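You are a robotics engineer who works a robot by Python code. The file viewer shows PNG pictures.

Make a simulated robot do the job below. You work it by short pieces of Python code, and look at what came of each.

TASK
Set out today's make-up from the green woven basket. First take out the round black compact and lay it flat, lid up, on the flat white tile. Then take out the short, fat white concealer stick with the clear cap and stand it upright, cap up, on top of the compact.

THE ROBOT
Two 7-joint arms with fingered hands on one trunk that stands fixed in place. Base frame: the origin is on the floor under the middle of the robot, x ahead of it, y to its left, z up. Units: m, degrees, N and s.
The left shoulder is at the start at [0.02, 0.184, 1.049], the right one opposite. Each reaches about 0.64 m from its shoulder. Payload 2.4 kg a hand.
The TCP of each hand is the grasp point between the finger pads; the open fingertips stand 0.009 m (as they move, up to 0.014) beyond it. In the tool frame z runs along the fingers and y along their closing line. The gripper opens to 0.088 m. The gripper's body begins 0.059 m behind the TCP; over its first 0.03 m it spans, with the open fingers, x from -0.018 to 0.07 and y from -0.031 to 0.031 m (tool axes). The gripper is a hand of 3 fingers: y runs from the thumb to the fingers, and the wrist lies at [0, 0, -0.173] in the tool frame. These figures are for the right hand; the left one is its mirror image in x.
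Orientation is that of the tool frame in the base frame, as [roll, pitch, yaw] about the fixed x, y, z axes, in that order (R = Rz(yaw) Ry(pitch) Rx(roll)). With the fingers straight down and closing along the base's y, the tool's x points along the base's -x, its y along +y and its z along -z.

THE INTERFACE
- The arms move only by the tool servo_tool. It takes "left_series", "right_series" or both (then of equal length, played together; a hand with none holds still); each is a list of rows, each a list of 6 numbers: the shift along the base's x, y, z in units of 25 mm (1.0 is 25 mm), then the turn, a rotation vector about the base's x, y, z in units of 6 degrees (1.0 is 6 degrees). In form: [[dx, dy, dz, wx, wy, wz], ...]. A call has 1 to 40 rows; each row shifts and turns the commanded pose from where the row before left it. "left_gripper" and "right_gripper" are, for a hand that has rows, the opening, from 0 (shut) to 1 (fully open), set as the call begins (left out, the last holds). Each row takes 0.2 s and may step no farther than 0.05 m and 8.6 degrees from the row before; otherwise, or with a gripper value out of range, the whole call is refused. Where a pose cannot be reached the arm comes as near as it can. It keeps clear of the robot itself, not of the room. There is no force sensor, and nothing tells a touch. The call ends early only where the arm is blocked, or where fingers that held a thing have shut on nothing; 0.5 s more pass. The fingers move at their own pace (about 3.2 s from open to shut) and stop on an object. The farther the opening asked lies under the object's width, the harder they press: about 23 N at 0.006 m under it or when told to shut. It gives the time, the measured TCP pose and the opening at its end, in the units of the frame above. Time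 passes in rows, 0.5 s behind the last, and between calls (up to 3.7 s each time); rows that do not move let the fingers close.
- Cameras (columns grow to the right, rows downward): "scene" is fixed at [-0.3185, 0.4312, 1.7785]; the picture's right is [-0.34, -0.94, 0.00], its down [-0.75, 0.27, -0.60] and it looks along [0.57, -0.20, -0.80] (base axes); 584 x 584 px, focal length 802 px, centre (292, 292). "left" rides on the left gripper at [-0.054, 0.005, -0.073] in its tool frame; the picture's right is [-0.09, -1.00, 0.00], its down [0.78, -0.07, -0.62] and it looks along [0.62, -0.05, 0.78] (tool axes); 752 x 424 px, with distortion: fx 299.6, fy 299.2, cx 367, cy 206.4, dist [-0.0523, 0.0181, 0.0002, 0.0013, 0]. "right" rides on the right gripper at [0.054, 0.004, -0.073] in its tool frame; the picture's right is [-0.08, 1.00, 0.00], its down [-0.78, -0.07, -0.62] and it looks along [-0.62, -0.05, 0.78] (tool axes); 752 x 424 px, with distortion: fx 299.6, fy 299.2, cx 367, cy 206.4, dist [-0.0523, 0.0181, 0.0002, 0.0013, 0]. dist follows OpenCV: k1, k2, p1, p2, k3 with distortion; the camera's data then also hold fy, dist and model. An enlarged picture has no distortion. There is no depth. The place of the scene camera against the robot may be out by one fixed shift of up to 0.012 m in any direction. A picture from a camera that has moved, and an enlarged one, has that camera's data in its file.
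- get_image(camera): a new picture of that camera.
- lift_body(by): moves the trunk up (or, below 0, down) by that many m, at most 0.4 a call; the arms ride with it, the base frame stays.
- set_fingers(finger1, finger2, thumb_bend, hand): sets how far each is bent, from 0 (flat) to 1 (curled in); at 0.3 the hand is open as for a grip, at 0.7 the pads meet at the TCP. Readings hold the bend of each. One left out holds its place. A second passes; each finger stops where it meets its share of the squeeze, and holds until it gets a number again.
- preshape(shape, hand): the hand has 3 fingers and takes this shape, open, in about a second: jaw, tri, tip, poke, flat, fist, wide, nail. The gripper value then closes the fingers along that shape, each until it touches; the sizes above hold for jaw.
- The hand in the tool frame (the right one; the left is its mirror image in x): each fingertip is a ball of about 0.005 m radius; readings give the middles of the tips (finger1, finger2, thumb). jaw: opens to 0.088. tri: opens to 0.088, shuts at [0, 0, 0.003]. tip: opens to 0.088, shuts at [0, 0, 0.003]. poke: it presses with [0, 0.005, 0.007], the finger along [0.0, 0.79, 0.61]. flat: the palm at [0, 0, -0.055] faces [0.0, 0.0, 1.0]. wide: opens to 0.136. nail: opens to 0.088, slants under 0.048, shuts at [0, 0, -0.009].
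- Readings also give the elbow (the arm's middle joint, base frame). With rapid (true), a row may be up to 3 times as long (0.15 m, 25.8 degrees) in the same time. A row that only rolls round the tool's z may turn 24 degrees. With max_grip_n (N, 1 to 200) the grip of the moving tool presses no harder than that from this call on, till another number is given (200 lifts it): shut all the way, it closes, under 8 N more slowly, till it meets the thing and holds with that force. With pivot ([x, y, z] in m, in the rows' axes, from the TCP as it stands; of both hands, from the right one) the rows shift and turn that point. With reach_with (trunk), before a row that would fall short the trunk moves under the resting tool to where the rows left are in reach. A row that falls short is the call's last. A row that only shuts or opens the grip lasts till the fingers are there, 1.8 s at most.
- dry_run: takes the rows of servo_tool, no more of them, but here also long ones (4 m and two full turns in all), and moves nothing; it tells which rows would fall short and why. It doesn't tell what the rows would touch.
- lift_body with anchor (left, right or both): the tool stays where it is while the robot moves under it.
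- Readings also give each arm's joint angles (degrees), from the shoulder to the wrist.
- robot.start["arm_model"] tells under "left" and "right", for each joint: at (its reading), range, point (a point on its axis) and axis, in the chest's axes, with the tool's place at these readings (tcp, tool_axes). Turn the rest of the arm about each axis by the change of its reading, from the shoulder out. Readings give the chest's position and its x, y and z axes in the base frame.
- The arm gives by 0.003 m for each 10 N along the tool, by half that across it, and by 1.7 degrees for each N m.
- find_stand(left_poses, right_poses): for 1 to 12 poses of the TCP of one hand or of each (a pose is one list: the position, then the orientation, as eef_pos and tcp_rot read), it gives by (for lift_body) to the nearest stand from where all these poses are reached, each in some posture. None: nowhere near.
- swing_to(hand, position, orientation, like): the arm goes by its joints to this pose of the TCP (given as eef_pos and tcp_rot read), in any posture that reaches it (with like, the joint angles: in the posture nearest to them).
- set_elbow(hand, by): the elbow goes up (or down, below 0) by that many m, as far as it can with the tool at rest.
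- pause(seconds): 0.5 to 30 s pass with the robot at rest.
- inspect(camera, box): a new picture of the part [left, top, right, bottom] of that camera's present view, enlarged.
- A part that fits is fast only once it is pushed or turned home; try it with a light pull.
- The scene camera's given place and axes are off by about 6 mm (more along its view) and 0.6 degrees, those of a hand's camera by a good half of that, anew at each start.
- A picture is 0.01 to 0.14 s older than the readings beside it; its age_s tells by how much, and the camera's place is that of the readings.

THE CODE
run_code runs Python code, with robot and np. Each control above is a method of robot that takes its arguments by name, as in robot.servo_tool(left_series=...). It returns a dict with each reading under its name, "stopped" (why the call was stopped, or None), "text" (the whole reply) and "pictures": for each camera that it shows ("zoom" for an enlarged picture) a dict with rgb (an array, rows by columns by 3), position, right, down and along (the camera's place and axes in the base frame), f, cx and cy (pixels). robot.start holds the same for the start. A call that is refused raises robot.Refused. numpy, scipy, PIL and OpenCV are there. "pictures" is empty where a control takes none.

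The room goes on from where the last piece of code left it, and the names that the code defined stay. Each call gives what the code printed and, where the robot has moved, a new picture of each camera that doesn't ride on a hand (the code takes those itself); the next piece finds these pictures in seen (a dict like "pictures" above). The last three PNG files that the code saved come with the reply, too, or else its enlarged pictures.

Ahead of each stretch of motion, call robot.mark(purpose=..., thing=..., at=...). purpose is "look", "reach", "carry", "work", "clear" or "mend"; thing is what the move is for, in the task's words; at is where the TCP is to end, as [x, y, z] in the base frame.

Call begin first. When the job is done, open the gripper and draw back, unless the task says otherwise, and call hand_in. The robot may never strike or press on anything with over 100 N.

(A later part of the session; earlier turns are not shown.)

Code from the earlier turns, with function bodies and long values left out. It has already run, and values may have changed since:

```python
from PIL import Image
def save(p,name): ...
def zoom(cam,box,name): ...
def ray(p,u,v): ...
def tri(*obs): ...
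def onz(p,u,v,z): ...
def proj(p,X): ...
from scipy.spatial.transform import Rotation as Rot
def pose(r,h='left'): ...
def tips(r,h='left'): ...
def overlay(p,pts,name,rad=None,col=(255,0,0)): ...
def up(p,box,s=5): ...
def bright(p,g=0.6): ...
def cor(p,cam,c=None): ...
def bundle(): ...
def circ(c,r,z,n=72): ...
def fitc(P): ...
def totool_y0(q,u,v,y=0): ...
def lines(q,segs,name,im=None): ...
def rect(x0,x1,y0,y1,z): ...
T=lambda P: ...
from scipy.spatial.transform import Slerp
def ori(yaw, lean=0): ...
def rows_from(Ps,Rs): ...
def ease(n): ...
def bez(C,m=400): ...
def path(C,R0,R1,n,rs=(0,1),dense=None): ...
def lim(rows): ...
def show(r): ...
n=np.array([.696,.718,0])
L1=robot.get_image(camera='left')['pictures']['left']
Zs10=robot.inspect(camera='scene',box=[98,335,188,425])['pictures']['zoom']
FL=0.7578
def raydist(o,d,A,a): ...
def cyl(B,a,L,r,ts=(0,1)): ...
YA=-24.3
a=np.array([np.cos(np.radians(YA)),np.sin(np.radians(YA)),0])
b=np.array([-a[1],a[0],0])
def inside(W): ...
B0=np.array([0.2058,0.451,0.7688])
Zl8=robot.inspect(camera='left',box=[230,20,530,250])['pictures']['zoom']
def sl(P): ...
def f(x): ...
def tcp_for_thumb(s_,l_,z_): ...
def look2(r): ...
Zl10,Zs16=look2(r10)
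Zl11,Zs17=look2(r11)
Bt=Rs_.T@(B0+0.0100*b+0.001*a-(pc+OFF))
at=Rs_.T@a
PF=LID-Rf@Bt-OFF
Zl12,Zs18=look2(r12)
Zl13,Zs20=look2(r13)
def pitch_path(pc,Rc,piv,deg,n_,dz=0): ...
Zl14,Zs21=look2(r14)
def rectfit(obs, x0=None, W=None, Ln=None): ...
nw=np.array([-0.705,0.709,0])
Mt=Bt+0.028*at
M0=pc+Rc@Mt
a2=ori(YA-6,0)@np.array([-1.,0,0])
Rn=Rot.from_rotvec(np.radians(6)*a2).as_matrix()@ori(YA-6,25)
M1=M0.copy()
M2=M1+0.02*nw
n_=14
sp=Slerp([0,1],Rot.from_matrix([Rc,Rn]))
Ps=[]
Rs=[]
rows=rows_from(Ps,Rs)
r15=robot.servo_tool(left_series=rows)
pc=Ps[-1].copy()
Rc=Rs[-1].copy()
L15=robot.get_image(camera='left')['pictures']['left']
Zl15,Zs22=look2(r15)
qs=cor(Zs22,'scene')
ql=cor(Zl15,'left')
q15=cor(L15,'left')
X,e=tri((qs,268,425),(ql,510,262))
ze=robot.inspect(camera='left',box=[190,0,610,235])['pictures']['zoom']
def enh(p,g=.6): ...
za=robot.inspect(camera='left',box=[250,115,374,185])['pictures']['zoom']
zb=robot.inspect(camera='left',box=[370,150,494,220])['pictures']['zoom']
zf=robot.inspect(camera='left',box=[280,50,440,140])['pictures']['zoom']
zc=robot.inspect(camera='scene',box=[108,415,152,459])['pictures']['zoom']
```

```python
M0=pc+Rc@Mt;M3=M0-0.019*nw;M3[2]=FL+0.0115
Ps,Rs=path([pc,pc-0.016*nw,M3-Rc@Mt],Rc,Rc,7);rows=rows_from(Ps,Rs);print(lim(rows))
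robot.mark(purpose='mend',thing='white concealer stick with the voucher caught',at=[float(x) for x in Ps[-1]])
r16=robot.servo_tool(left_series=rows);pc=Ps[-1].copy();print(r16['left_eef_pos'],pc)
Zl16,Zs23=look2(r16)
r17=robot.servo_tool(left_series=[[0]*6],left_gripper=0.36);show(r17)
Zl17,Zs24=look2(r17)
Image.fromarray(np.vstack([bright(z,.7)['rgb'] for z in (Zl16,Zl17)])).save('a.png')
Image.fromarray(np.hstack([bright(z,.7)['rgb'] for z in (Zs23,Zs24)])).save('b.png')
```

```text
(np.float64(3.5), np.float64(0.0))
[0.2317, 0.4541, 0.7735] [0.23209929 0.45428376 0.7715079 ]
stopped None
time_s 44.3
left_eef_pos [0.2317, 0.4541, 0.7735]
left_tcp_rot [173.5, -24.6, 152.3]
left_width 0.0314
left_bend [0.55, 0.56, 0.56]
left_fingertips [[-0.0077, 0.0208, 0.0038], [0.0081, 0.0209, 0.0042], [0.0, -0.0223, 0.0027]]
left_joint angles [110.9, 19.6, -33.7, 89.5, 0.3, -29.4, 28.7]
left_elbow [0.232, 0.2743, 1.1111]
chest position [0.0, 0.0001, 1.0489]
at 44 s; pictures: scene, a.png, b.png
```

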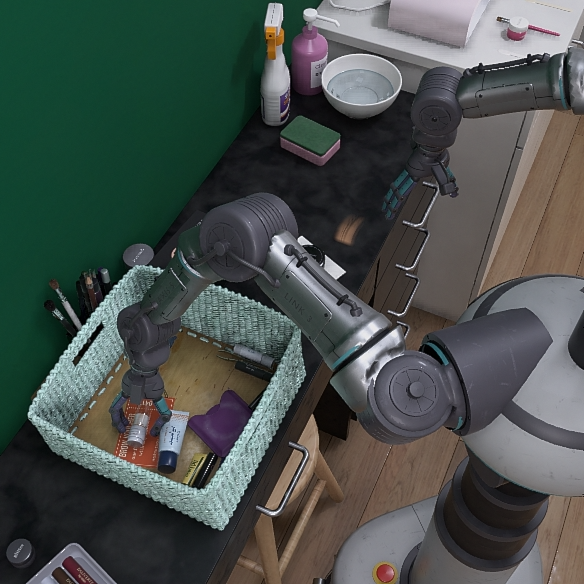

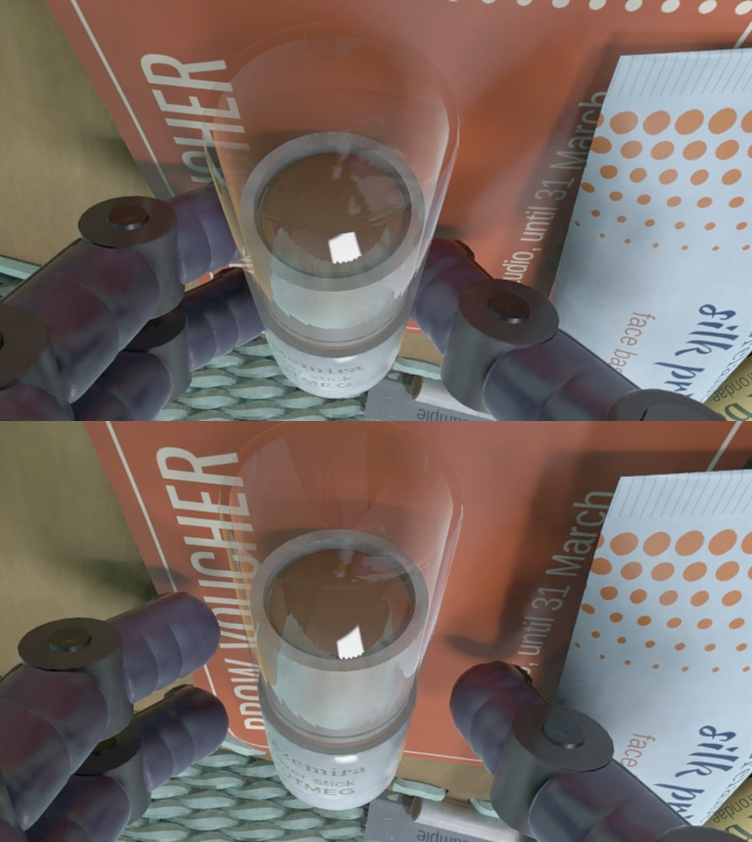

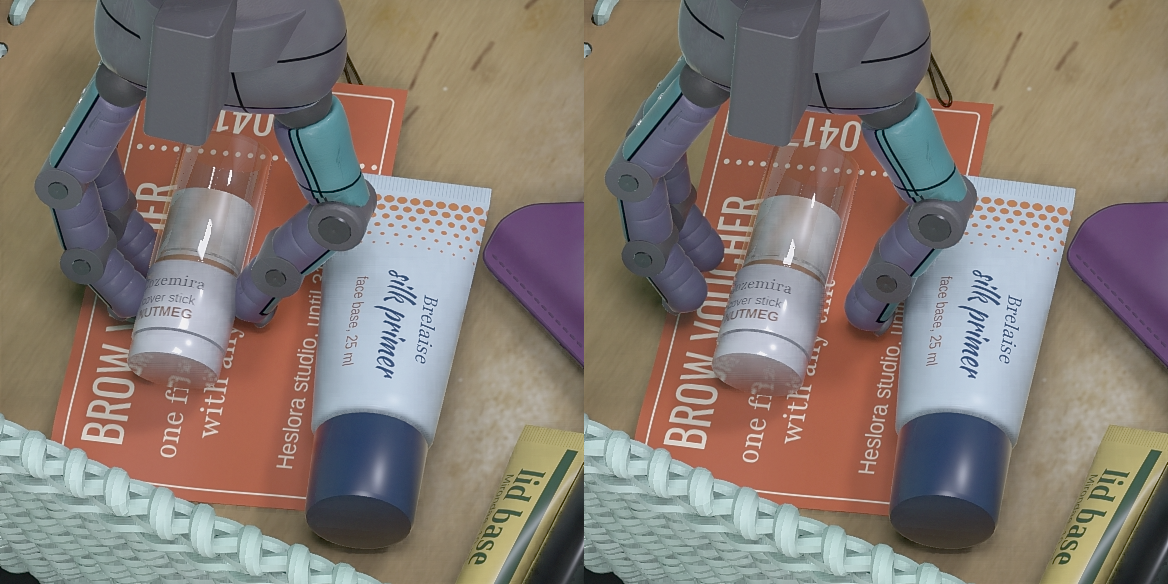

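```python
print([sl(t) for t in tips(r17)])
Rn=Rot.from_rotvec(np.radians(6)*a2).as_matrix()@ori(YA-6,20)
tp=np.array([0,0,0.003]);Pn=pc+Rc@tp-Rn@tp+[0,0,-0.0005]
Ps,Rs=path([pc,Pn],Rc,Rn,3)
robot.mark(purpose='mend',thing='white concealer stick',at=[float(x) for x in Pn])
r18=robot.servo_tool(left_series=rows_from(Ps,Rs));pc=Pn.copy();Rc=Rn.copy();print([sl(t) for t in tips(r18)])
r19=robot.servo_tool(left_series=[[0]*6],left_gripper=0.0,max_grip_n=7);show(r19);print([sl(t) for t in tips(r19)])
Zl19,Zs25=look2(r19)
```

```text
[array([0.03  , 0.0342, 0.0112]), array([0.0155, 0.0352, 0.0174]), array([ 0.0189, -0.0082,  0.011 ])]
[array([0.0304, 0.0339, 0.0101]), array([0.0154, 0.035 , 0.0152]), array([ 0.0192, -0.0084,  0.0092])]
stopped None
time_s 46.6
left_eef_pos [0.2318, 0.454, 0.7719]
left_tcp_rot [173.5, -19.7, 151.8]
left_width 0.0178
left_bend [0.62, 0.63, 0.61]
left_fingertips [[-0.0072, 0.0139, 0.0049], [0.0076, 0.0123, 0.0029], [0.0001, -0.0147, 0.0028]]
left_joint angles [114.5, 23.4, -32.6, 92.0, 0.1, -25.2, 25.8]
left_elbow [0.2245, 0.289, 1.119]
chest position [0.0, 0.0001, 1.0489]
[array([0.0291, 0.0274, 0.0086]), array([0.0157, 0.0265, 0.0153]), array([ 0.0199, -0.0007,  0.0099])]
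at 47 s; pictures: scene, a.png, b.png
```

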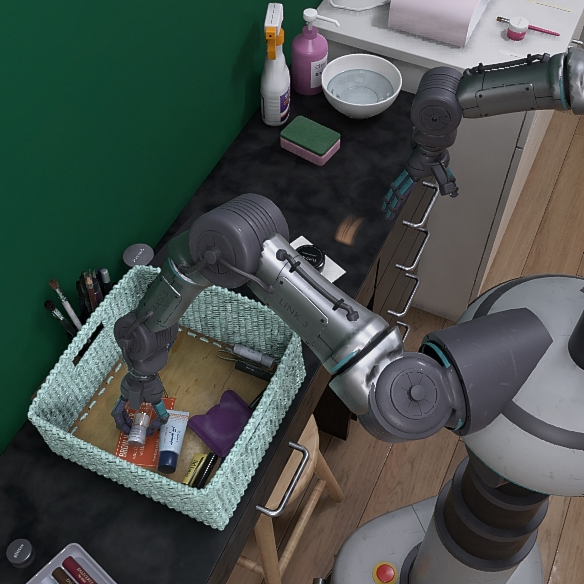

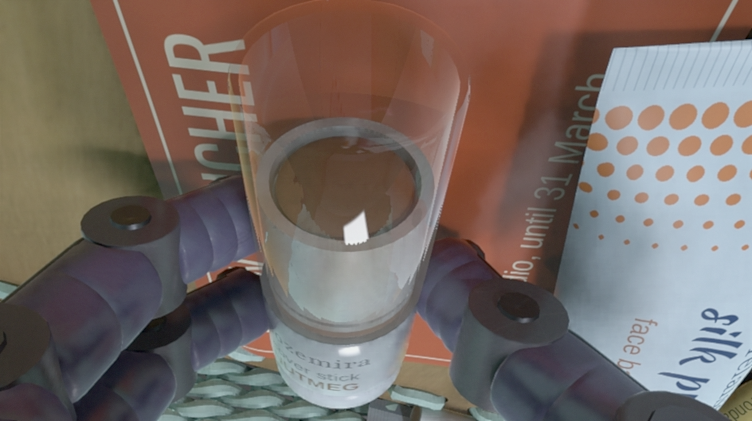

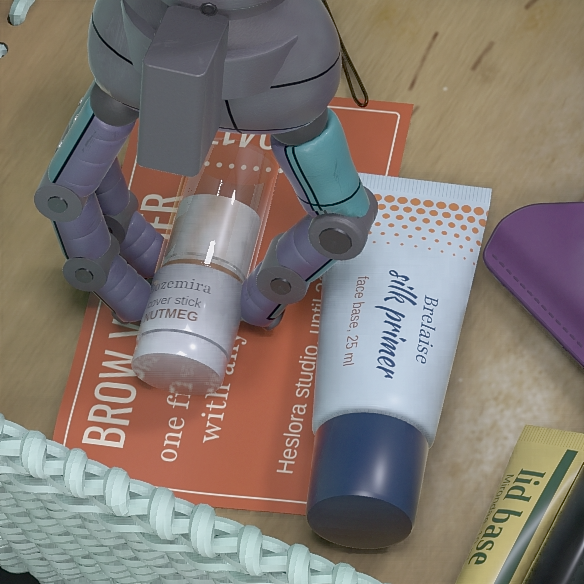

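```python
U=pc+[0,0,0.009]
robot.mark(purpose='carry',thing='white concealer stick',at=[float(x) for x in PF])
Ps,Rs=path([pc,U],Rc,Rc,4);r20=robot.servo_tool(left_series=rows_from(Ps,Rs));show(r20);pc=U.copy()
Zl20,Zs26=look2(r20)
Image.fromarray(np.vstack([bright(z,.7)['rgb'] for z in (Zl19,Zl20)])).save('a.png')
Image.fromarray(np.hstack([bright(z,.7)['rgb'] for z in (Zs25,Zs26)])).save('b.png')
```

```text
stopped None
time_s 47.7
left_eef_pos [0.232, 0.4554, 0.7822]
left_tcp_rot [173.5, -19.7, 151.8]
left_width 0.0178
left_bend [0.62, 0.63, 0.61]
left_fingertips [[-0.0072, 0.0139, 0.0049], [0.0086, 0.0134, 0.0034], [0.0001, -0.0147, 0.0028]]
left_joint angles [116.5, 23.0, -33.7, 93.0, -0.2, -26.0, 25.3]
left_elbow [0.2221, 0.2911, 1.1255]
chest position [0.0, 0.0001, 1.0489]
at 48 s; pictures: scene, a.png, b.png
```

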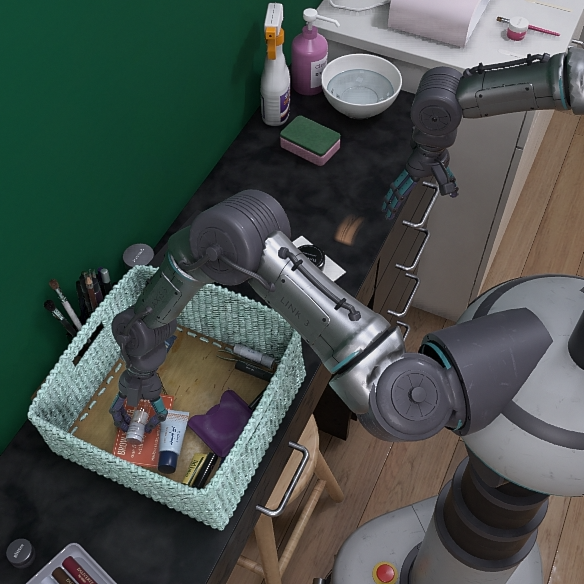

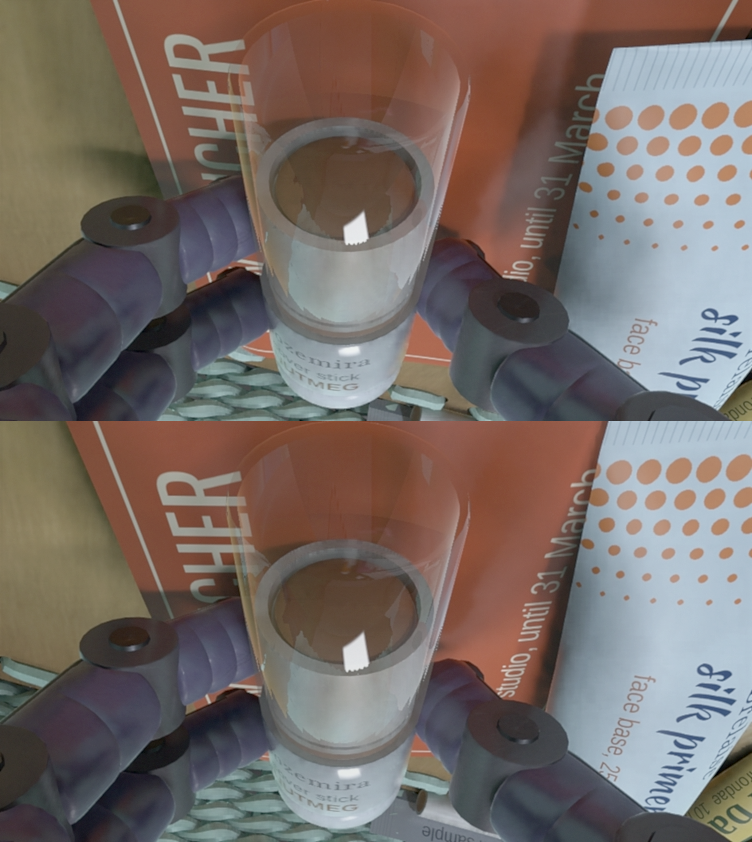

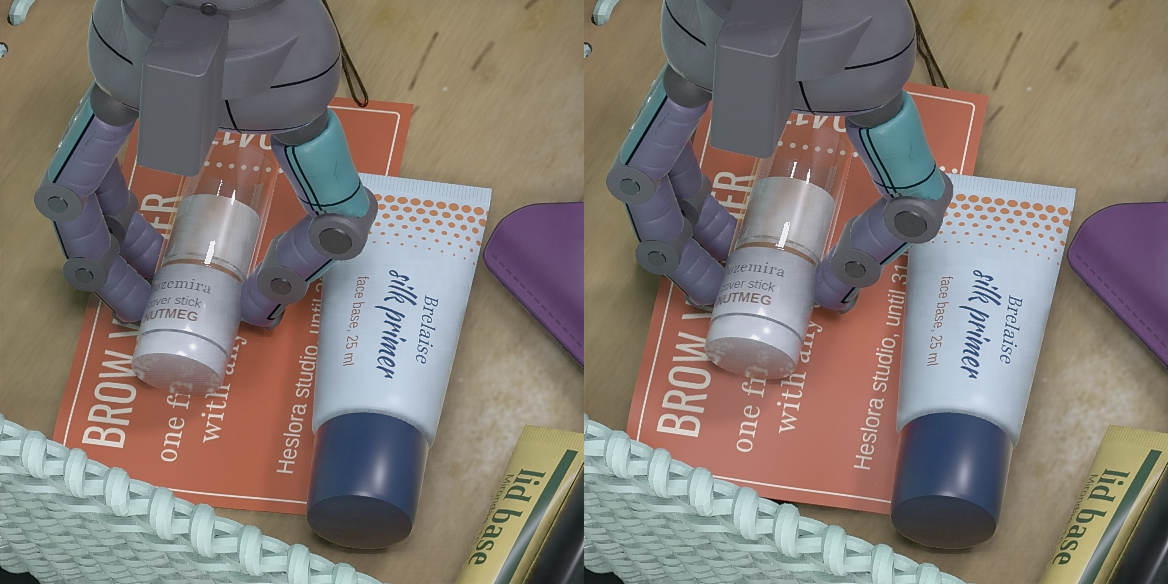

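```python
b2=np.array([-a2[1],a2[0],0])
pf=pc-[0,0,0.009]                      # TCP with the stick on the floor
thumb_t=np.array([0,-0.0147,0.0028])
axis_pt=pf+Rc@np.array([0,-0.0005,0.0042])   # point on the stick's axis
sh=0.017*b2
def rolled(deg):
    d1=min(deg,13);d2=deg-d1
    Q=Rot.from_rotvec(np.radians(d1)*a2).as_matrix();P=axis_pt+Q@(pf-axis_pt);R=Q@Rc
    T_=P+R@thumb_t;Q=Rot.from_rotvec(np.radians(d2)*a2).as_matrix()
    return T_+Q@(P-T_)+sh,Q@R
for dg in (0,13,24,36):
    P,R=rolled(dg);o=np.array([0,0,.001]);print(dg,sl(P+o+R@thumb_t),sl(P+o+R@np.array([0,-0.0005,0.0042])),sl(P+o+R@np.array([0,-0.033,-0.024])),(P-0.173*R[:,2]).round(3),inside(np.array([P-0.173*R[:,2]])).round(3))
Ps,Rs=path([pc,pc+0.7*sh+[0,0,-.004],pf+sh],Rc,Rc,6);Ps=list(Ps);Rs=list(Rs)
for t in ease(10)[1:]:
    P,R=rolled(26*t);Ps.append(P);Rs.append(R)
P,R=rolled(36)
print(robot.dry_run(left_series=rows_from(Ps+[P],Rs+[R]))['text'])
```

```text
0 [0.0217 0.0166 0.0102] [0.0227 0.0308 0.0103] [ 0.0286 -0.0051  0.0333] [0.283 0.425 0.933] [0.079]
13 [0.0217 0.017  0.007 ] [0.0227 0.0308 0.0103] [ 0.0282 -0.0093  0.0248] [0.264 0.393 0.925] [0.115]
24 [0.0217 0.017  0.007 ] [0.0226 0.0299 0.0129] [ 0.0279 -0.0123  0.0196] [0.249 0.367 0.914] [0.107]
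36 [0.0217 0.017  0.007 ] [0.0225 0.0284 0.0155] [ 0.0277 -0.0143  0.0134] [0.234 0.341 0.896] [0.078]
every row is in reach
left fingertips at the last pose, as now bent (base frame): [[0.251, 0.474, 0.782], [0.236, 0.477, 0.787], [0.232, 0.456, 0.765]]
at 48 s; pictures: scene
```

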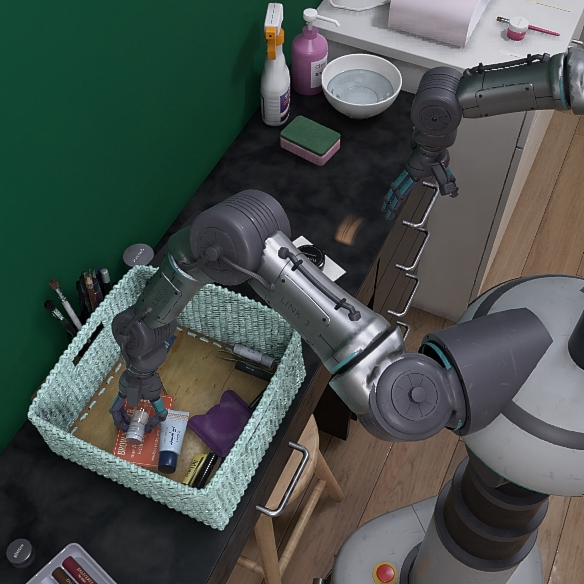

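```python
robot.mark(purpose='mend',thing='voucher stuck to the white concealer stick',at=[float(x) for x in Ps[-1]])
r21=robot.servo_tool(left_series=rows_from(Ps,Rs),left_gripper=0.0,max_grip_n=10);show(r21);pc=Ps[-1].copy();Rc0=Rc.copy();Rcur=Rs[-1].copy();print(pc,[sl(t) for t in tips(r21)])
L21=robot.get_image(camera='left')['pictures']['left'];save(bright(L21,.7),'c.png')
Zl21=robot.inspect(camera='left',box=[200,70,560,273])['pictures']['zoom'];save(bright(Zl21,.7),'a.png')
Zs27=robot.inspect(camera='scene',box=[95,380,195,480])['pictures']['zoom'];save(bright(Zs27,.7),'b.png')
```

```text
stopped None
time_s 51.2
left_eef_pos [0.2399, 0.4654, 0.7769]
left_tcp_rot [146.2, -17.1, 160.6]
left_width 0.0178
left_bend [0.62, 0.63, 0.61]
left_fingertips [[-0.0072, 0.0139, 0.0049], [0.0077, 0.0128, 0.0039], [0.0002, -0.0147, 0.0017]]
left_joint angles [105.6, 6.7, -38.9, 106.6, 10.2, 5.9, 39.6]
left_elbow [0.2505, 0.2289, 1.0948]
chest position [0.0001, -0.0, 1.0489]
[0.23901554 0.46659876 0.77377213] [array([0.0319, 0.0421, 0.0205]), array([0.0179, 0.0394, 0.0251]), array([0.0231, 0.0157, 0.01  ])]
at 51 s; pictures: scene, c.png, a.png, b.png
```

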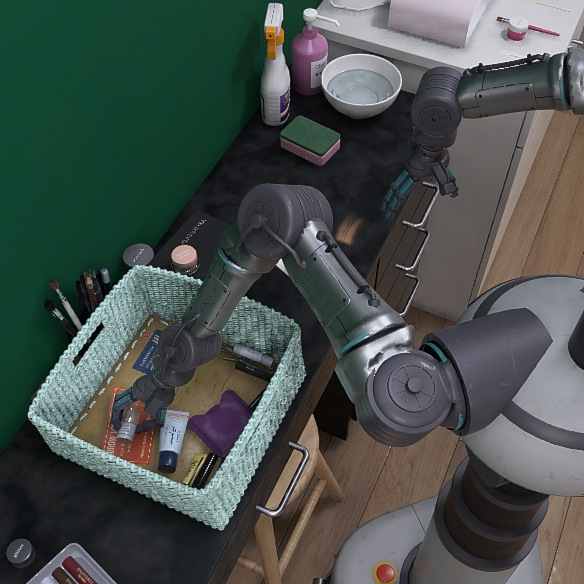

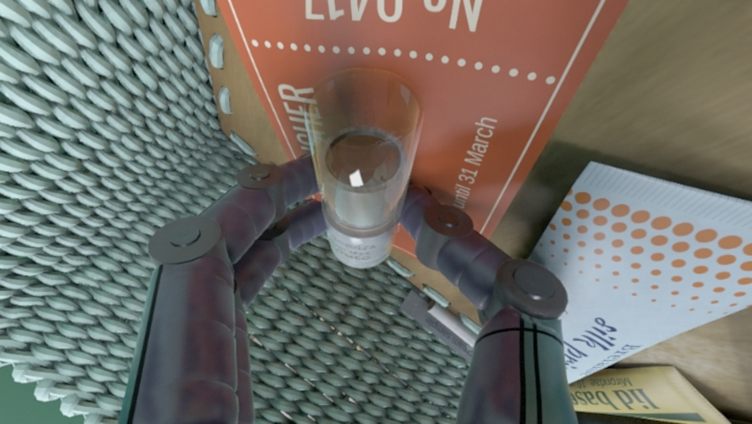

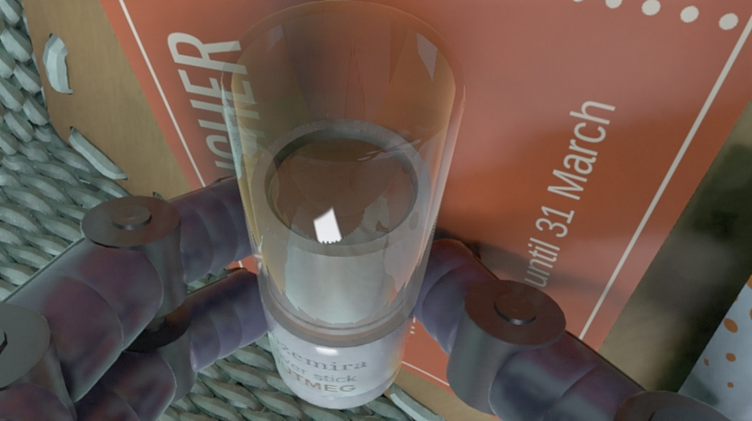

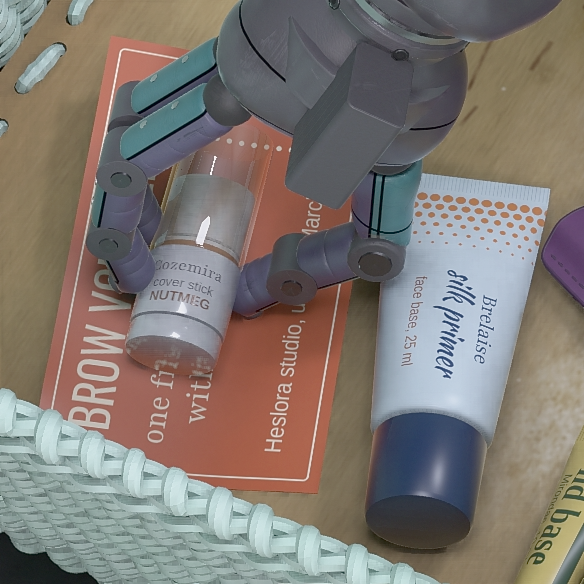

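```python
qs=cor(Zs27,'scene');ql=cor(Zl21,'left');q21=cor(L21,'left')
print('a of March',[ (sl(X),e) for X,e in [tri((qs,311,226),(ql,580,152))]])
print('right edge if on floor',[sl(onz(q21,u,v,FL)) for u,v in [(625,3),(560,120),(495,228)]],[sl(onz(qs,u,v,FL)) for u,v in [(318,492),(345,300)]])
for z in (0,.01,.02,.025,.03):
    print(z,'left edge',[sl(onz(q21,u,v,FL+z)) for u,v in [(217,3),(276,160)]],[sl(onz(qs,u,v,FL+z)) for u,v in [(111,37),(75,220),(42,395)]])
print('cam-implied tcp',L21['position']-pose(r21)[1]@np.array([-0.054,0.005,-0.073]),pc)
print('rot err',np.degrees(Rot.from_matrix(pose(r21)[1]@Rcur.T).as_rotvec()).round(2))
print('N',sl(tri((qs,153,296),(ql,292,381))[0]),'a',sl(tri((qs,217,277),(ql,361,364))[0]))
overlay(cor(bright(Zs27,.7),'scene'),tips(r21),'a.png',.005)
```

```text
a of March [(array([0.0453, 0.0055, 0.0007]), [0.0001, 0.0001])]
right edge if on floor [array([ 0.0755, -0.0053,  0.    ]), array([ 0.0564, -0.0063,  0.    ]), array([ 0.0183, -0.0072,  0.    ])] [array([-0.0226, -0.0083,  0.    ]), array([ 0.0267, -0.0058,  0.    ])]
0 left edge [array([0.0574, 0.0872, 0.    ]), array([-0.0068,  0.0862,  0.    ])] [array([0.0938, 0.0647, 0.    ]), array([0.0429, 0.0629, 0.    ]), array([-0.0032,  0.061 ,  0.    ])]
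0.01 left edge [array([0.0637, 0.0714, 0.01  ]), array([0.0109, 0.0706, 0.01  ])] [array([0.0882, 0.0618, 0.01  ]), array([0.0378, 0.06  , 0.01  ]), array([-0.0079,  0.0581,  0.01  ])]
0.02 left edge [array([0.0699, 0.0556, 0.02  ]), array([0.0287, 0.055 , 0.02  ])] [array([0.0825, 0.0589, 0.02  ]), array([0.0327, 0.0572, 0.02  ]), array([-0.0125,  0.0552,  0.02  ])]
0.025 left edge [array([0.073 , 0.0477, 0.025 ]), array([0.0375, 0.0472, 0.025 ])] [array([0.0797, 0.0575, 0.025 ]), array([0.0302, 0.0557, 0.025 ]), array([-0.0148,  0.0538,  0.025 ])]
0.03 left edge [array([0.0761, 0.0398, 0.03  ]), array([0.0464, 0.0394, 0.03  ])] [array([0.0769, 0.056 , 0.03  ]), array([0.0276, 0.0543, 0.03  ]), array([-0.0172,  0.0524,  0.03  ])]
cam-implied tcp [0.23763071 0.46482507 0.77493947] [0.23901554 0.46659876 0.77377213]
rot err [ 0.24  0.17 -0.07]
N [0.0095 0.0305 0.0285] a [0.0184 0.0194 0.024 ]
at 51 s; pictures: a.png
```

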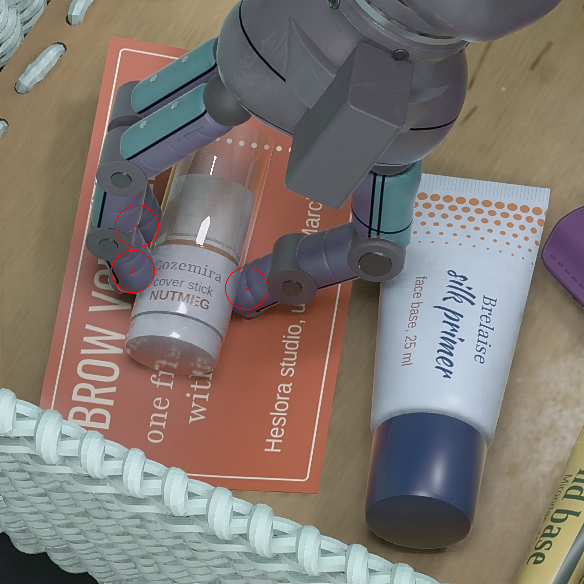

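```python
Ps=[pc];Rs=[Rcur]
for t in ease(8)[1:]:
    P,R=rolled(26+12*t);Ps.append(P+0.005*b2*min(1,2*t)+[0,0,-0.0025*t]);Rs.append(R)
robot.mark(purpose='mend',thing='voucher stuck to the white concealer stick',at=[float(x) for x in Ps[-1]])
r22=robot.servo_tool(left_series=rows_from(Ps,Rs));show(r22);pc=Ps[-1].copy();Rcur=Rs[-1].copy();print(pc,[sl(t) for t in tips(r22)])
def look3():
    L=robot.get_image(camera='left')['pictures']['left'];save(bright(L,.7),'c.png')
    zl=robot.inspect(camera='left',box=[200,50,560,253])['pictures']['zoom'];save(bright(zl,.7),'a.png')
    zs=robot.inspect(camera='scene',box=[95,380,195,480])['pictures']['zoom'];save(bright(zs,.7),'b.png');return L,zl,zs
L22,Zl22,Zs28=look3()
```

```text
stopped None
time_s 53.3
left_eef_pos [0.2417, 0.4686, 0.7758]
left_tcp_rot [134.1, -14.3, 164.1]
left_width 0.0184
left_bend [0.62, 0.62, 0.61]
left_fingertips [[-0.0072, 0.0139, 0.0049], [0.0077, 0.0138, 0.0028], [0.0002, -0.0143, 0.0018]]
left_joint angles [97.0, -2.0, -41.8, 110.0, 20.5, 16.6, 45.6]
left_elbow [0.2607, 0.1934, 1.06]
chest position [0.0, -0.0, 1.0489]
[0.24036492 0.46890794 0.77335514] [array([0.0321, 0.0451, 0.0226]), array([0.0183, 0.0415, 0.0276]), array([0.0237, 0.0218, 0.0069])]
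at 53 s; pictures: scene, c.png, a.png, b.png
```

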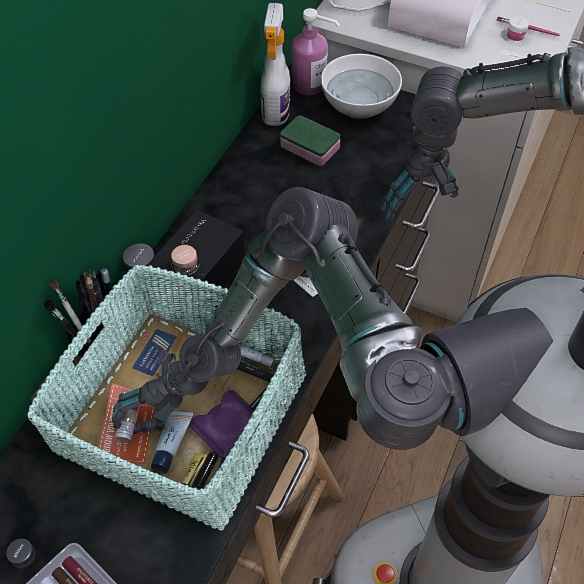

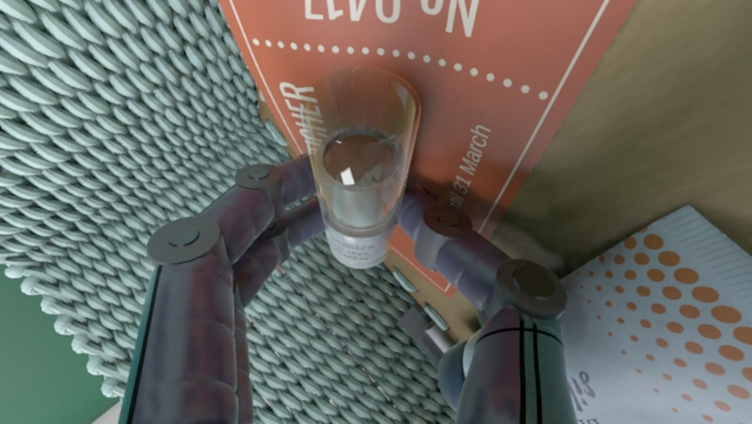

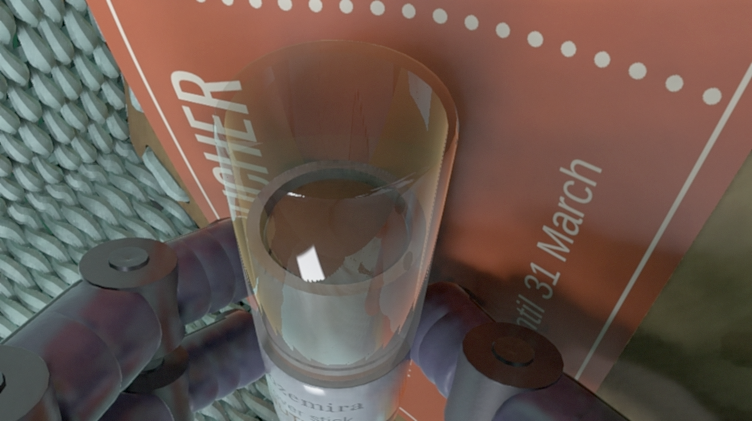

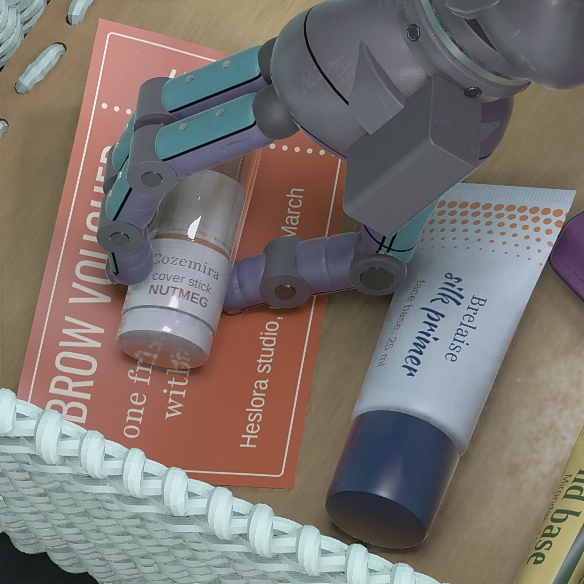

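```python
zf=robot.inspect(camera='left',box=[300,55,430,128])['pictures']['zoom']
za=robot.inspect(camera='left',box=[250,105,374,175])['pictures']['zoom']
Image.fromarray(np.vstack([enh(zf,.8)['rgb'],enh(za)['rgb']])).save('a.png')
zc=robot.inspect(camera='scene',box=[100,400,150,450])['pictures']['zoom'];save(enh(zc,.7),'b.png')
q22=cor(L22,'left');qs=cor(Zs28,'scene')
Pt=L22['position']-pose(r22)[1]@np.array([-0.054,0.005,-0.073]);Rt=pose(r22)[1]
tl_=lambda X:(Rt.T@(X-Pt)).round(4)
for (u,v),(u2,v2) in [((255,41),(105,106)),((268,43),(116,108)),((544,96),(335,153)),((525,89),(323,151)),((490,77),(299,148)),((458,67),(276,144))]:
    X,e=tri((q22,u,v),(qs,u2,v2));print(sl(X),tl_(X),e)
```

```text
[0.0625 0.0559 0.0224] [-0.0392  0.0264  0.0051] [0.0003, 0.0003]
[0.0627 0.0533 0.0211] [-0.0393  0.0237  0.0041] [0.0, 0.0]
[0.0649 0.0034 0.0018] [-0.0392 -0.0252 -0.0177] [0.0003, 0.0003]
[0.0649 0.0064 0.0023] [-0.0395 -0.0228 -0.016 ] [0.0003, 0.0003]
[0.0648 0.0122 0.0033] [-0.0399 -0.018  -0.0127] [0.0004, 0.0004]
[0.0649 0.0177 0.0047] [-0.0404 -0.0131 -0.0098] [0.0005, 0.0005]
at 53 s; pictures: a.png, b.png
```

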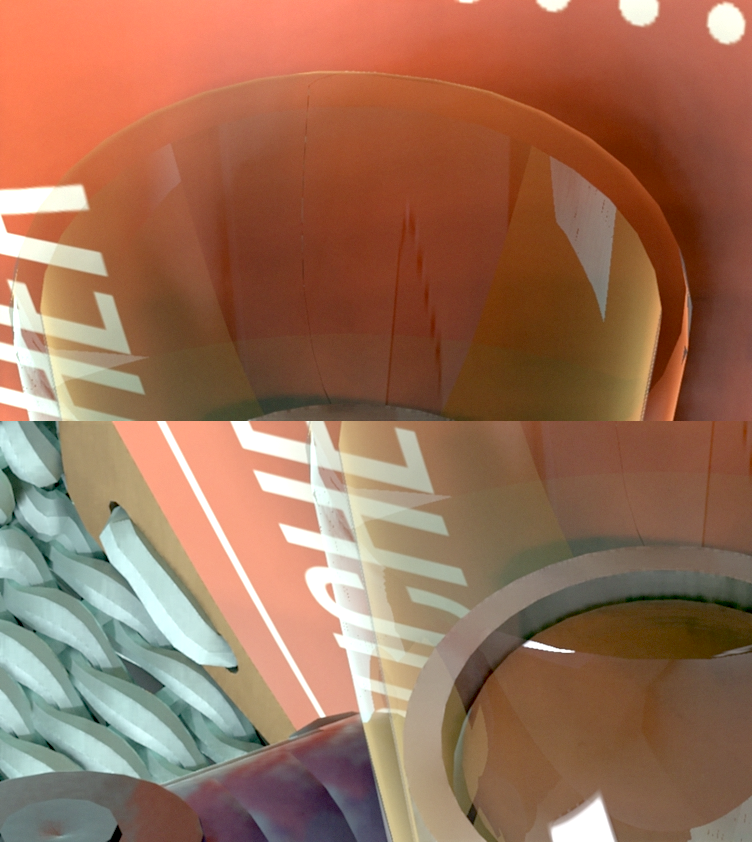

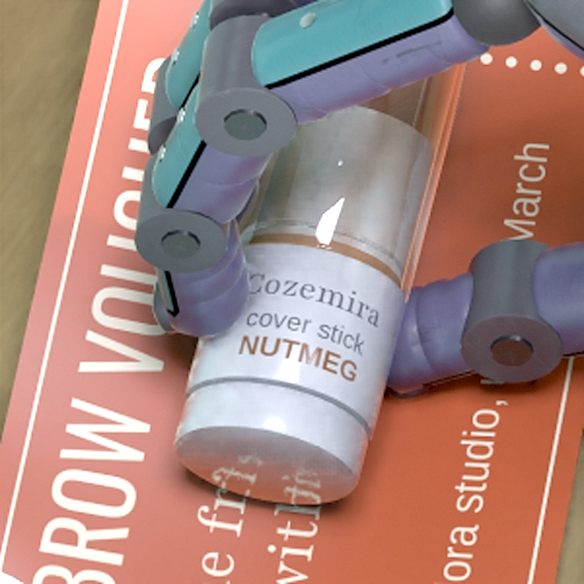

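```python
r23=robot.servo_tool(left_series=[[0]*6]*12,left_gripper=0.17,max_grip_n=5);show(r23)
L23,Zl23,Zs29=look3()
```

```text
stopped None
time_s 55.8
left_eef_pos [0.2418, 0.4685, 0.7759]
left_tcp_rot [134.1, -14.4, 164.1]
left_width 0.0174
left_bend [0.61, 0.62, 0.62]
left_fingertips [[-0.0074, 0.0152, 0.0033], [0.0085, 0.0141, 0.0038], [0.0002, -0.0143, 0.0018]]
left_joint angles [97.1, -2.0, -41.9, 110.0, 20.5, 16.5, 45.6]
left_elbow [0.2622, 0.1949, 1.0542]
chest position [-0.0001, -0.0, 1.0489]
at 56 s; pictures: scene, c.png, a.png, b.png
```

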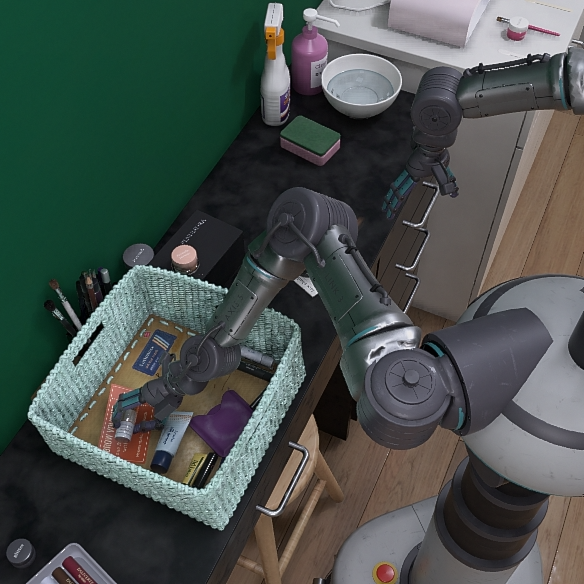

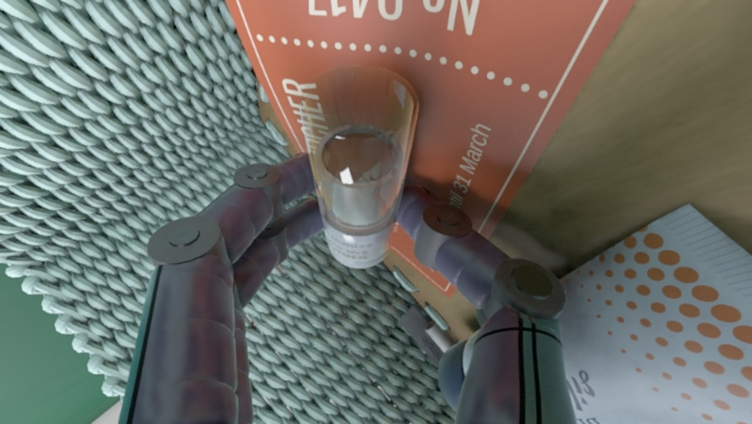

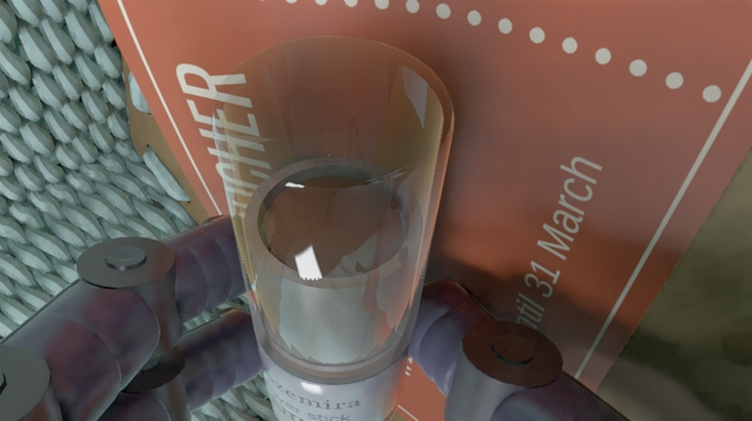

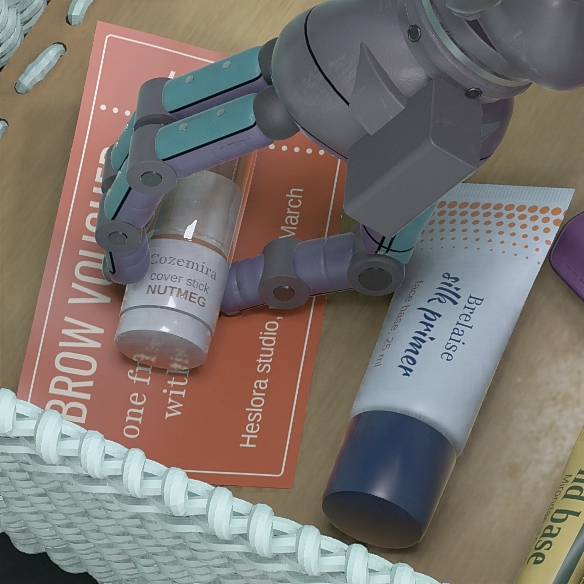

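```python
Ps=[pc];Rs=[Rcur]
for t in ease(7)[1:]:
    P,R=rolled(38-21*t);Ps.append(P+(0.005-0.008*t*t)*b2+[0,0,-0.0025*(1-min(1,2*t))]);Rs.append(R)
robot.mark(purpose='mend',thing='voucher stuck to the white concealer stick',at=[float(x) for x in Ps[-1]])
r24=robot.servo_tool(left_series=rows_from(Ps,Rs));pc=Ps[-1].copy();Rcur=Rs[-1].copy();print(pc,r24['left_eef_pos'],[sl(t) for t in tips(r24)])
L24,Zl24,Zs30=look3()
r25=robot.set_fingers(finger1=0.55,finger2=0.55,hand='left');show(r25);print([sl(t) for t in tips(r25)])
L25,Zl25,Zs31=look3()
Image.fromarray(np.vstack([bright(z,.7)['rgb'] for z in (Zl24,Zl25)])).save('a.png')
Image.fromarray(np.hstack([bright(z,.7)['rgb'] for z in (Zs30,Zs31)])).save('b.png')
```

```text
[0.23822411 0.46524438 0.77191671] [0.238, 0.4627, 0.7746] [array([0.0329, 0.0389, 0.016 ]), array([0.0167, 0.0381, 0.0217]), array([0.0224, 0.0109, 0.0093])]
stopped None
time_s 59.3
left_eef_pos [0.238, 0.4628, 0.7746]
left_tcp_rot [155.5, -18.1, 157.9]
left_width 0.0216
left_bend [0.56, 0.56, 0.61]
left_fingertips [[-0.0079, 0.0211, 0.0042], [0.0077, 0.0209, 0.0035], [0.0001, -0.015, 0.0019]]
left_joint angles [110.3, 13.2, -36.7, 102.3, 5.3, -3.8, 34.5]
left_elbow [0.241, 0.2551, 1.1045]
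chest position [0.0, 0.0001, 1.0489]
[array([0.0327, 0.0453, 0.019 ]), array([0.0181, 0.0442, 0.0244]), array([0.0224, 0.0111, 0.0093])]
at 59 s; pictures: scene, c.png, a.png, b.png
```

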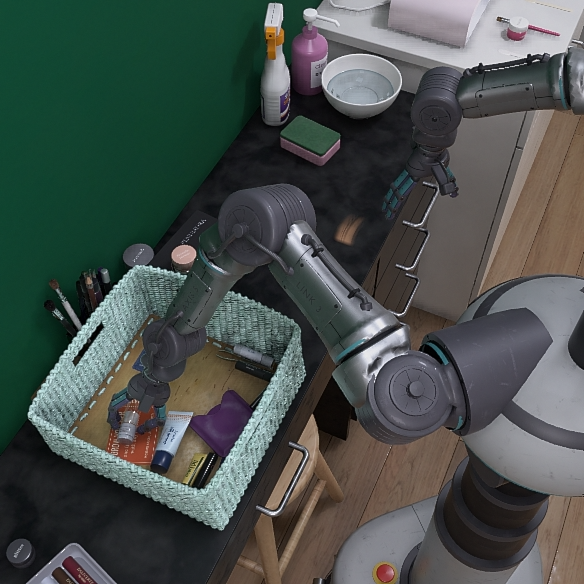

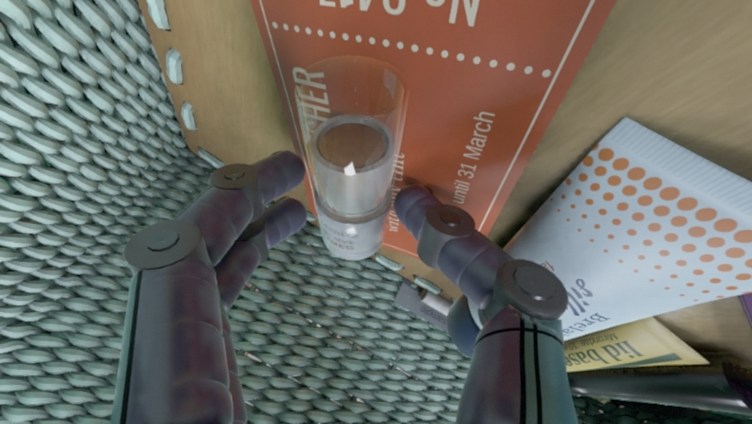

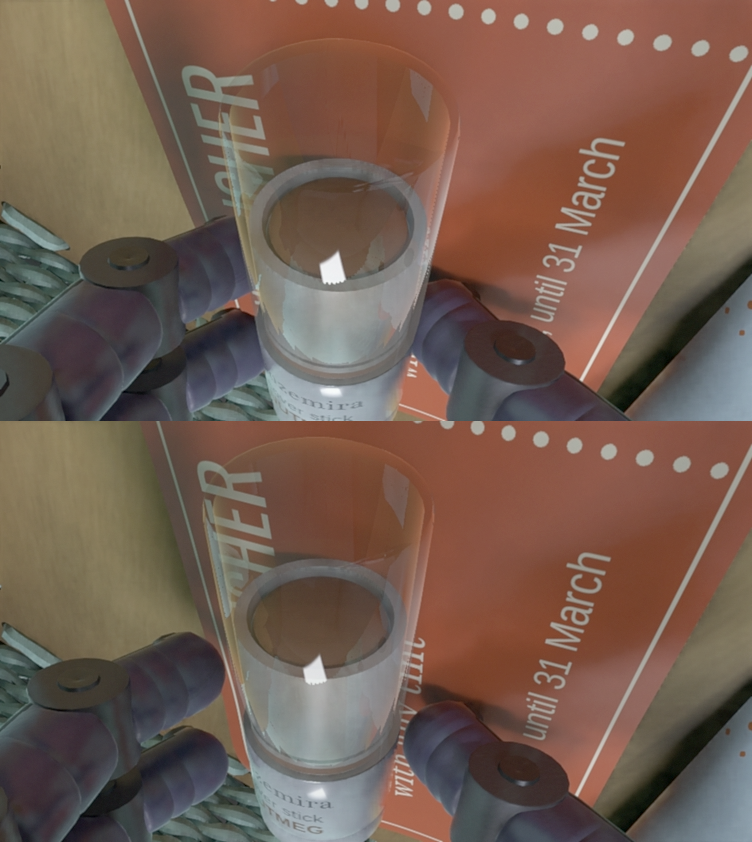

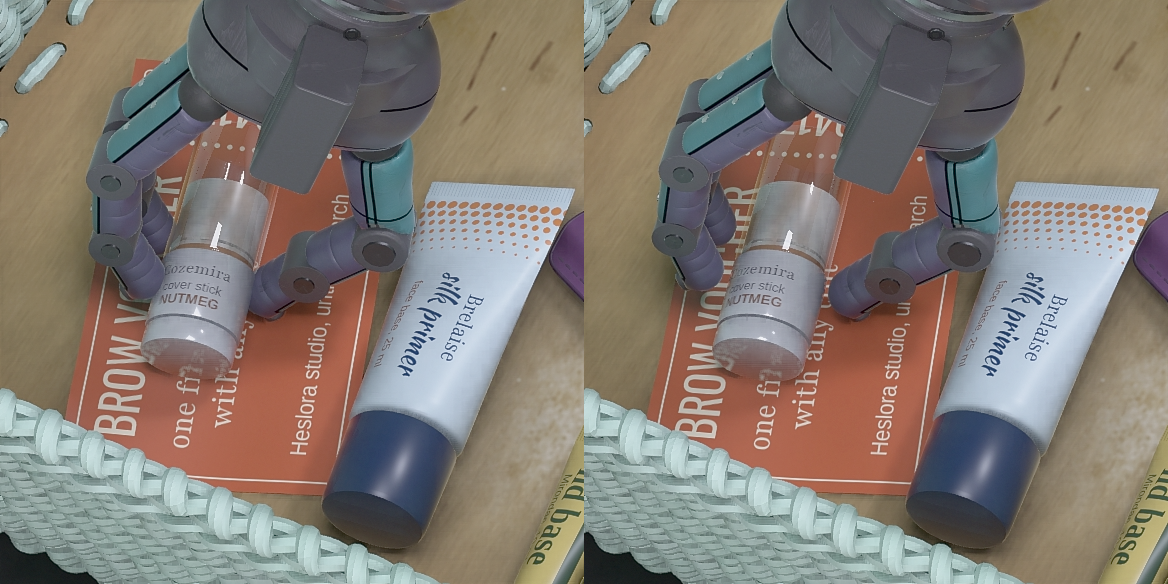

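```python
def camtcp(L,r):return L['position']-pose(r)[1]@np.array([-0.054,0.005,-0.073])
q25=cor(L25,'left');qs=cor(Zs31,'scene')
print('cam tcp',camtcp(L25,r25).round(4),'cmd',pc.round(4),'read',r25['left_eef_pos'])
print('dots length ref',np.linalg.norm(onz(cor(Zl11,'left'),121,42,FL)-onz(cor(Zl11,'left'),696,48,FL)).round(4),np.linalg.norm(onz(cor(Zl8,'left'),256,18,FL)-onz(cor(Zl8,'left'),566,42,FL)).round(4)/17*19,np.linalg.norm(onz(cor(Zs10,'scene'),247,508,FL)-onz(cor(Zs10,'scene'),398,515,FL)).round(4))
for z in (-.002,0,.002):
    A=onz(q25,275,26,FL+z);Bq=onz(q25,545,73,FL+z);print(z,sl(A),sl(Bq),np.linalg.norm(A-Bq).round(4))
print('right edge',[sl(onz(q25,u,v,FL)) for u,v in [(615,3),(550,130),(490,232)]],[sl(onz(qs,u,v,FL)) for u,v in [(370,275),(358,390)]])
print('left edge',[sl(onz(q25,u,v,FL)) for u,v in [(251,3),(297,150)]],[sl(onz(qs,u,v,FL)) for u,v in [(66,410),(90,280)]])
print('stick',[sl(onz(qs,u,v,FL+.011)) for u,v in [(129,348),(224,360),(153,255),(247,268)]],sl(onz(q25,355,98,FL+.011)))
print('primer edge',[sl(onz(qs,u,v,FL+z)) for u,v,z in [(431,183,.003),(402,280,.007),(355,400,.012)]])
print('far wall',[(onz(q25,u,v,FL)@n).round(4) for u,v in [(133,3),(160,80),(185,140)]],[(onz(cor(L1,'left'),u,v,FL)@n).round(4) for u,v in [(240,143),(420,182),(480,195)]])
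```

```text
cam tcp [0.2385 0.4616 0.7739] cmd [0.2382 0.4652 0.7719] read [0.238, 0.4628, 0.7746]
dots length ref 0.0587 0.06169411764705883 0.0332
-0.002 [ 0.061   0.0545 -0.002 ] [ 0.0632 -0.0059 -0.002 ] 0.0605
0 [0.0621 0.0528 0.    ] [ 0.0642 -0.0057  0.    ] 0.0585
0.002 [0.0632 0.051  0.002 ] [ 0.0653 -0.0054  0.002 ] 0.0564
right edge [array([ 0.0762, -0.0099,  0.    ]), array([ 0.053 , -0.0116,  0.    ]), array([ 0.0113, -0.0128,  0.    ])] [array([ 0.0338, -0.0107,  0.    ]), array([ 0.0037, -0.013 ,  0.    ])]
left edge [array([0.0663, 0.0581, 0.    ]), array([0.02  , 0.0567, 0.    ])] [array([-0.0066,  0.0545,  0.    ]), array([0.0273, 0.056 , 0.    ])]
stick [array([0.0051, 0.0401, 0.011 ]), array([0.0037, 0.0173, 0.011 ]), array([0.0295, 0.0393, 0.011 ]), array([0.0278, 0.0164, 0.011 ])] [0.0567 0.0271 0.011 ]
primer edge [array([ 0.0579, -0.0218,  0.003 ]), array([ 0.0295, -0.02  ,  0.007 ]), array([-0.0045, -0.0153,  0.012 ])]
far wall [np.float64(0.5832), np.float64(0.5841), np.float64(0.5825)] [np.float64(0.5773), np.float64(0.5801), np.float64(0.5809)]
at 59 s; pictures: none, as the robot has not moved
```

```python
pc=np.array([0.2383,0.4622,0.7742])
def ori3(yaw,lean,roll):
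    aa=np.array([np.cos(np.radians(yaw)),np.sin(np.radians(yaw)),0]);return Rot.from_rotvec(np.radians(roll)*aa).as_matrix()@ori(yaw,lean)
def W(s_,l_,z_):
    P=B0+s_*a+l_*b;P[2]=FL+z_;return P
Rx=ori3(-27,6,15);th=np.array([0,-0.006,0.003])
PX=W(0.034,-0.0035,0.0045)-Rx@th
robot.mark(purpose='mend',thing='voucher stuck to the white concealer stick',at=[float(x) for x in PX])
U=pc+[0,0,0.017]-0.003*b
Ps,Rs=path([pc,U],Rcur,Rcur,3);r=robot.servo_tool(left_series=rows_from(Ps,Rs));pc=U
Ps,Rs=path([pc,PX+[0,0,.034],PX+[0,0,.022],PX],Rcur,Rx,11,rs=(0,.55));rows=rows_from(Ps,Rs);print(lim(rows))
r26=robot.servo_tool(left_series=rows,left_gripper=0.0,max_grip_n=8);pc=PX.copy();Rcur=Rx.copy();show(r26);print(pc,[sl(t) for t in tips(r26)])
L26,Zl26,Zs32=look3();print(camtcp(L26,r26))
```

```text
(np.float64(5.0), np.float64(3.1))
stopped None
time_s 62.9
left_eef_pos [0.238, 0.4396, 0.7668]
left_tcp_rot [164.8, -6.0, 154.6]
left_width 0.0
left_bend [0.72, 0.72, 0.7]
left_fingertips [[-0.0082, 0.0024, 0.0016], [0.0076, 0.0011, 0.0032], [0.0003, 0.0016, 0.0004]]
left_joint angles [122.3, 28.6, -30.4, 106.0, -0.4, -1.5, 26.2]
left_elbow [0.2036, 0.3113, 1.1371]
chest position [0.0, 0.0002, 1.0489]
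[0.23790737 0.43815207 0.76673482] [array([0.0421, 0.0054, 0.0072]), array([0.0262, 0.0049, 0.007 ]), array([0.0338, 0.0045, 0.0091])]
[0.23735159 0.43868391 0.76548048]
at 63 s; pictures: scene, c.png, a.png, b.png
```

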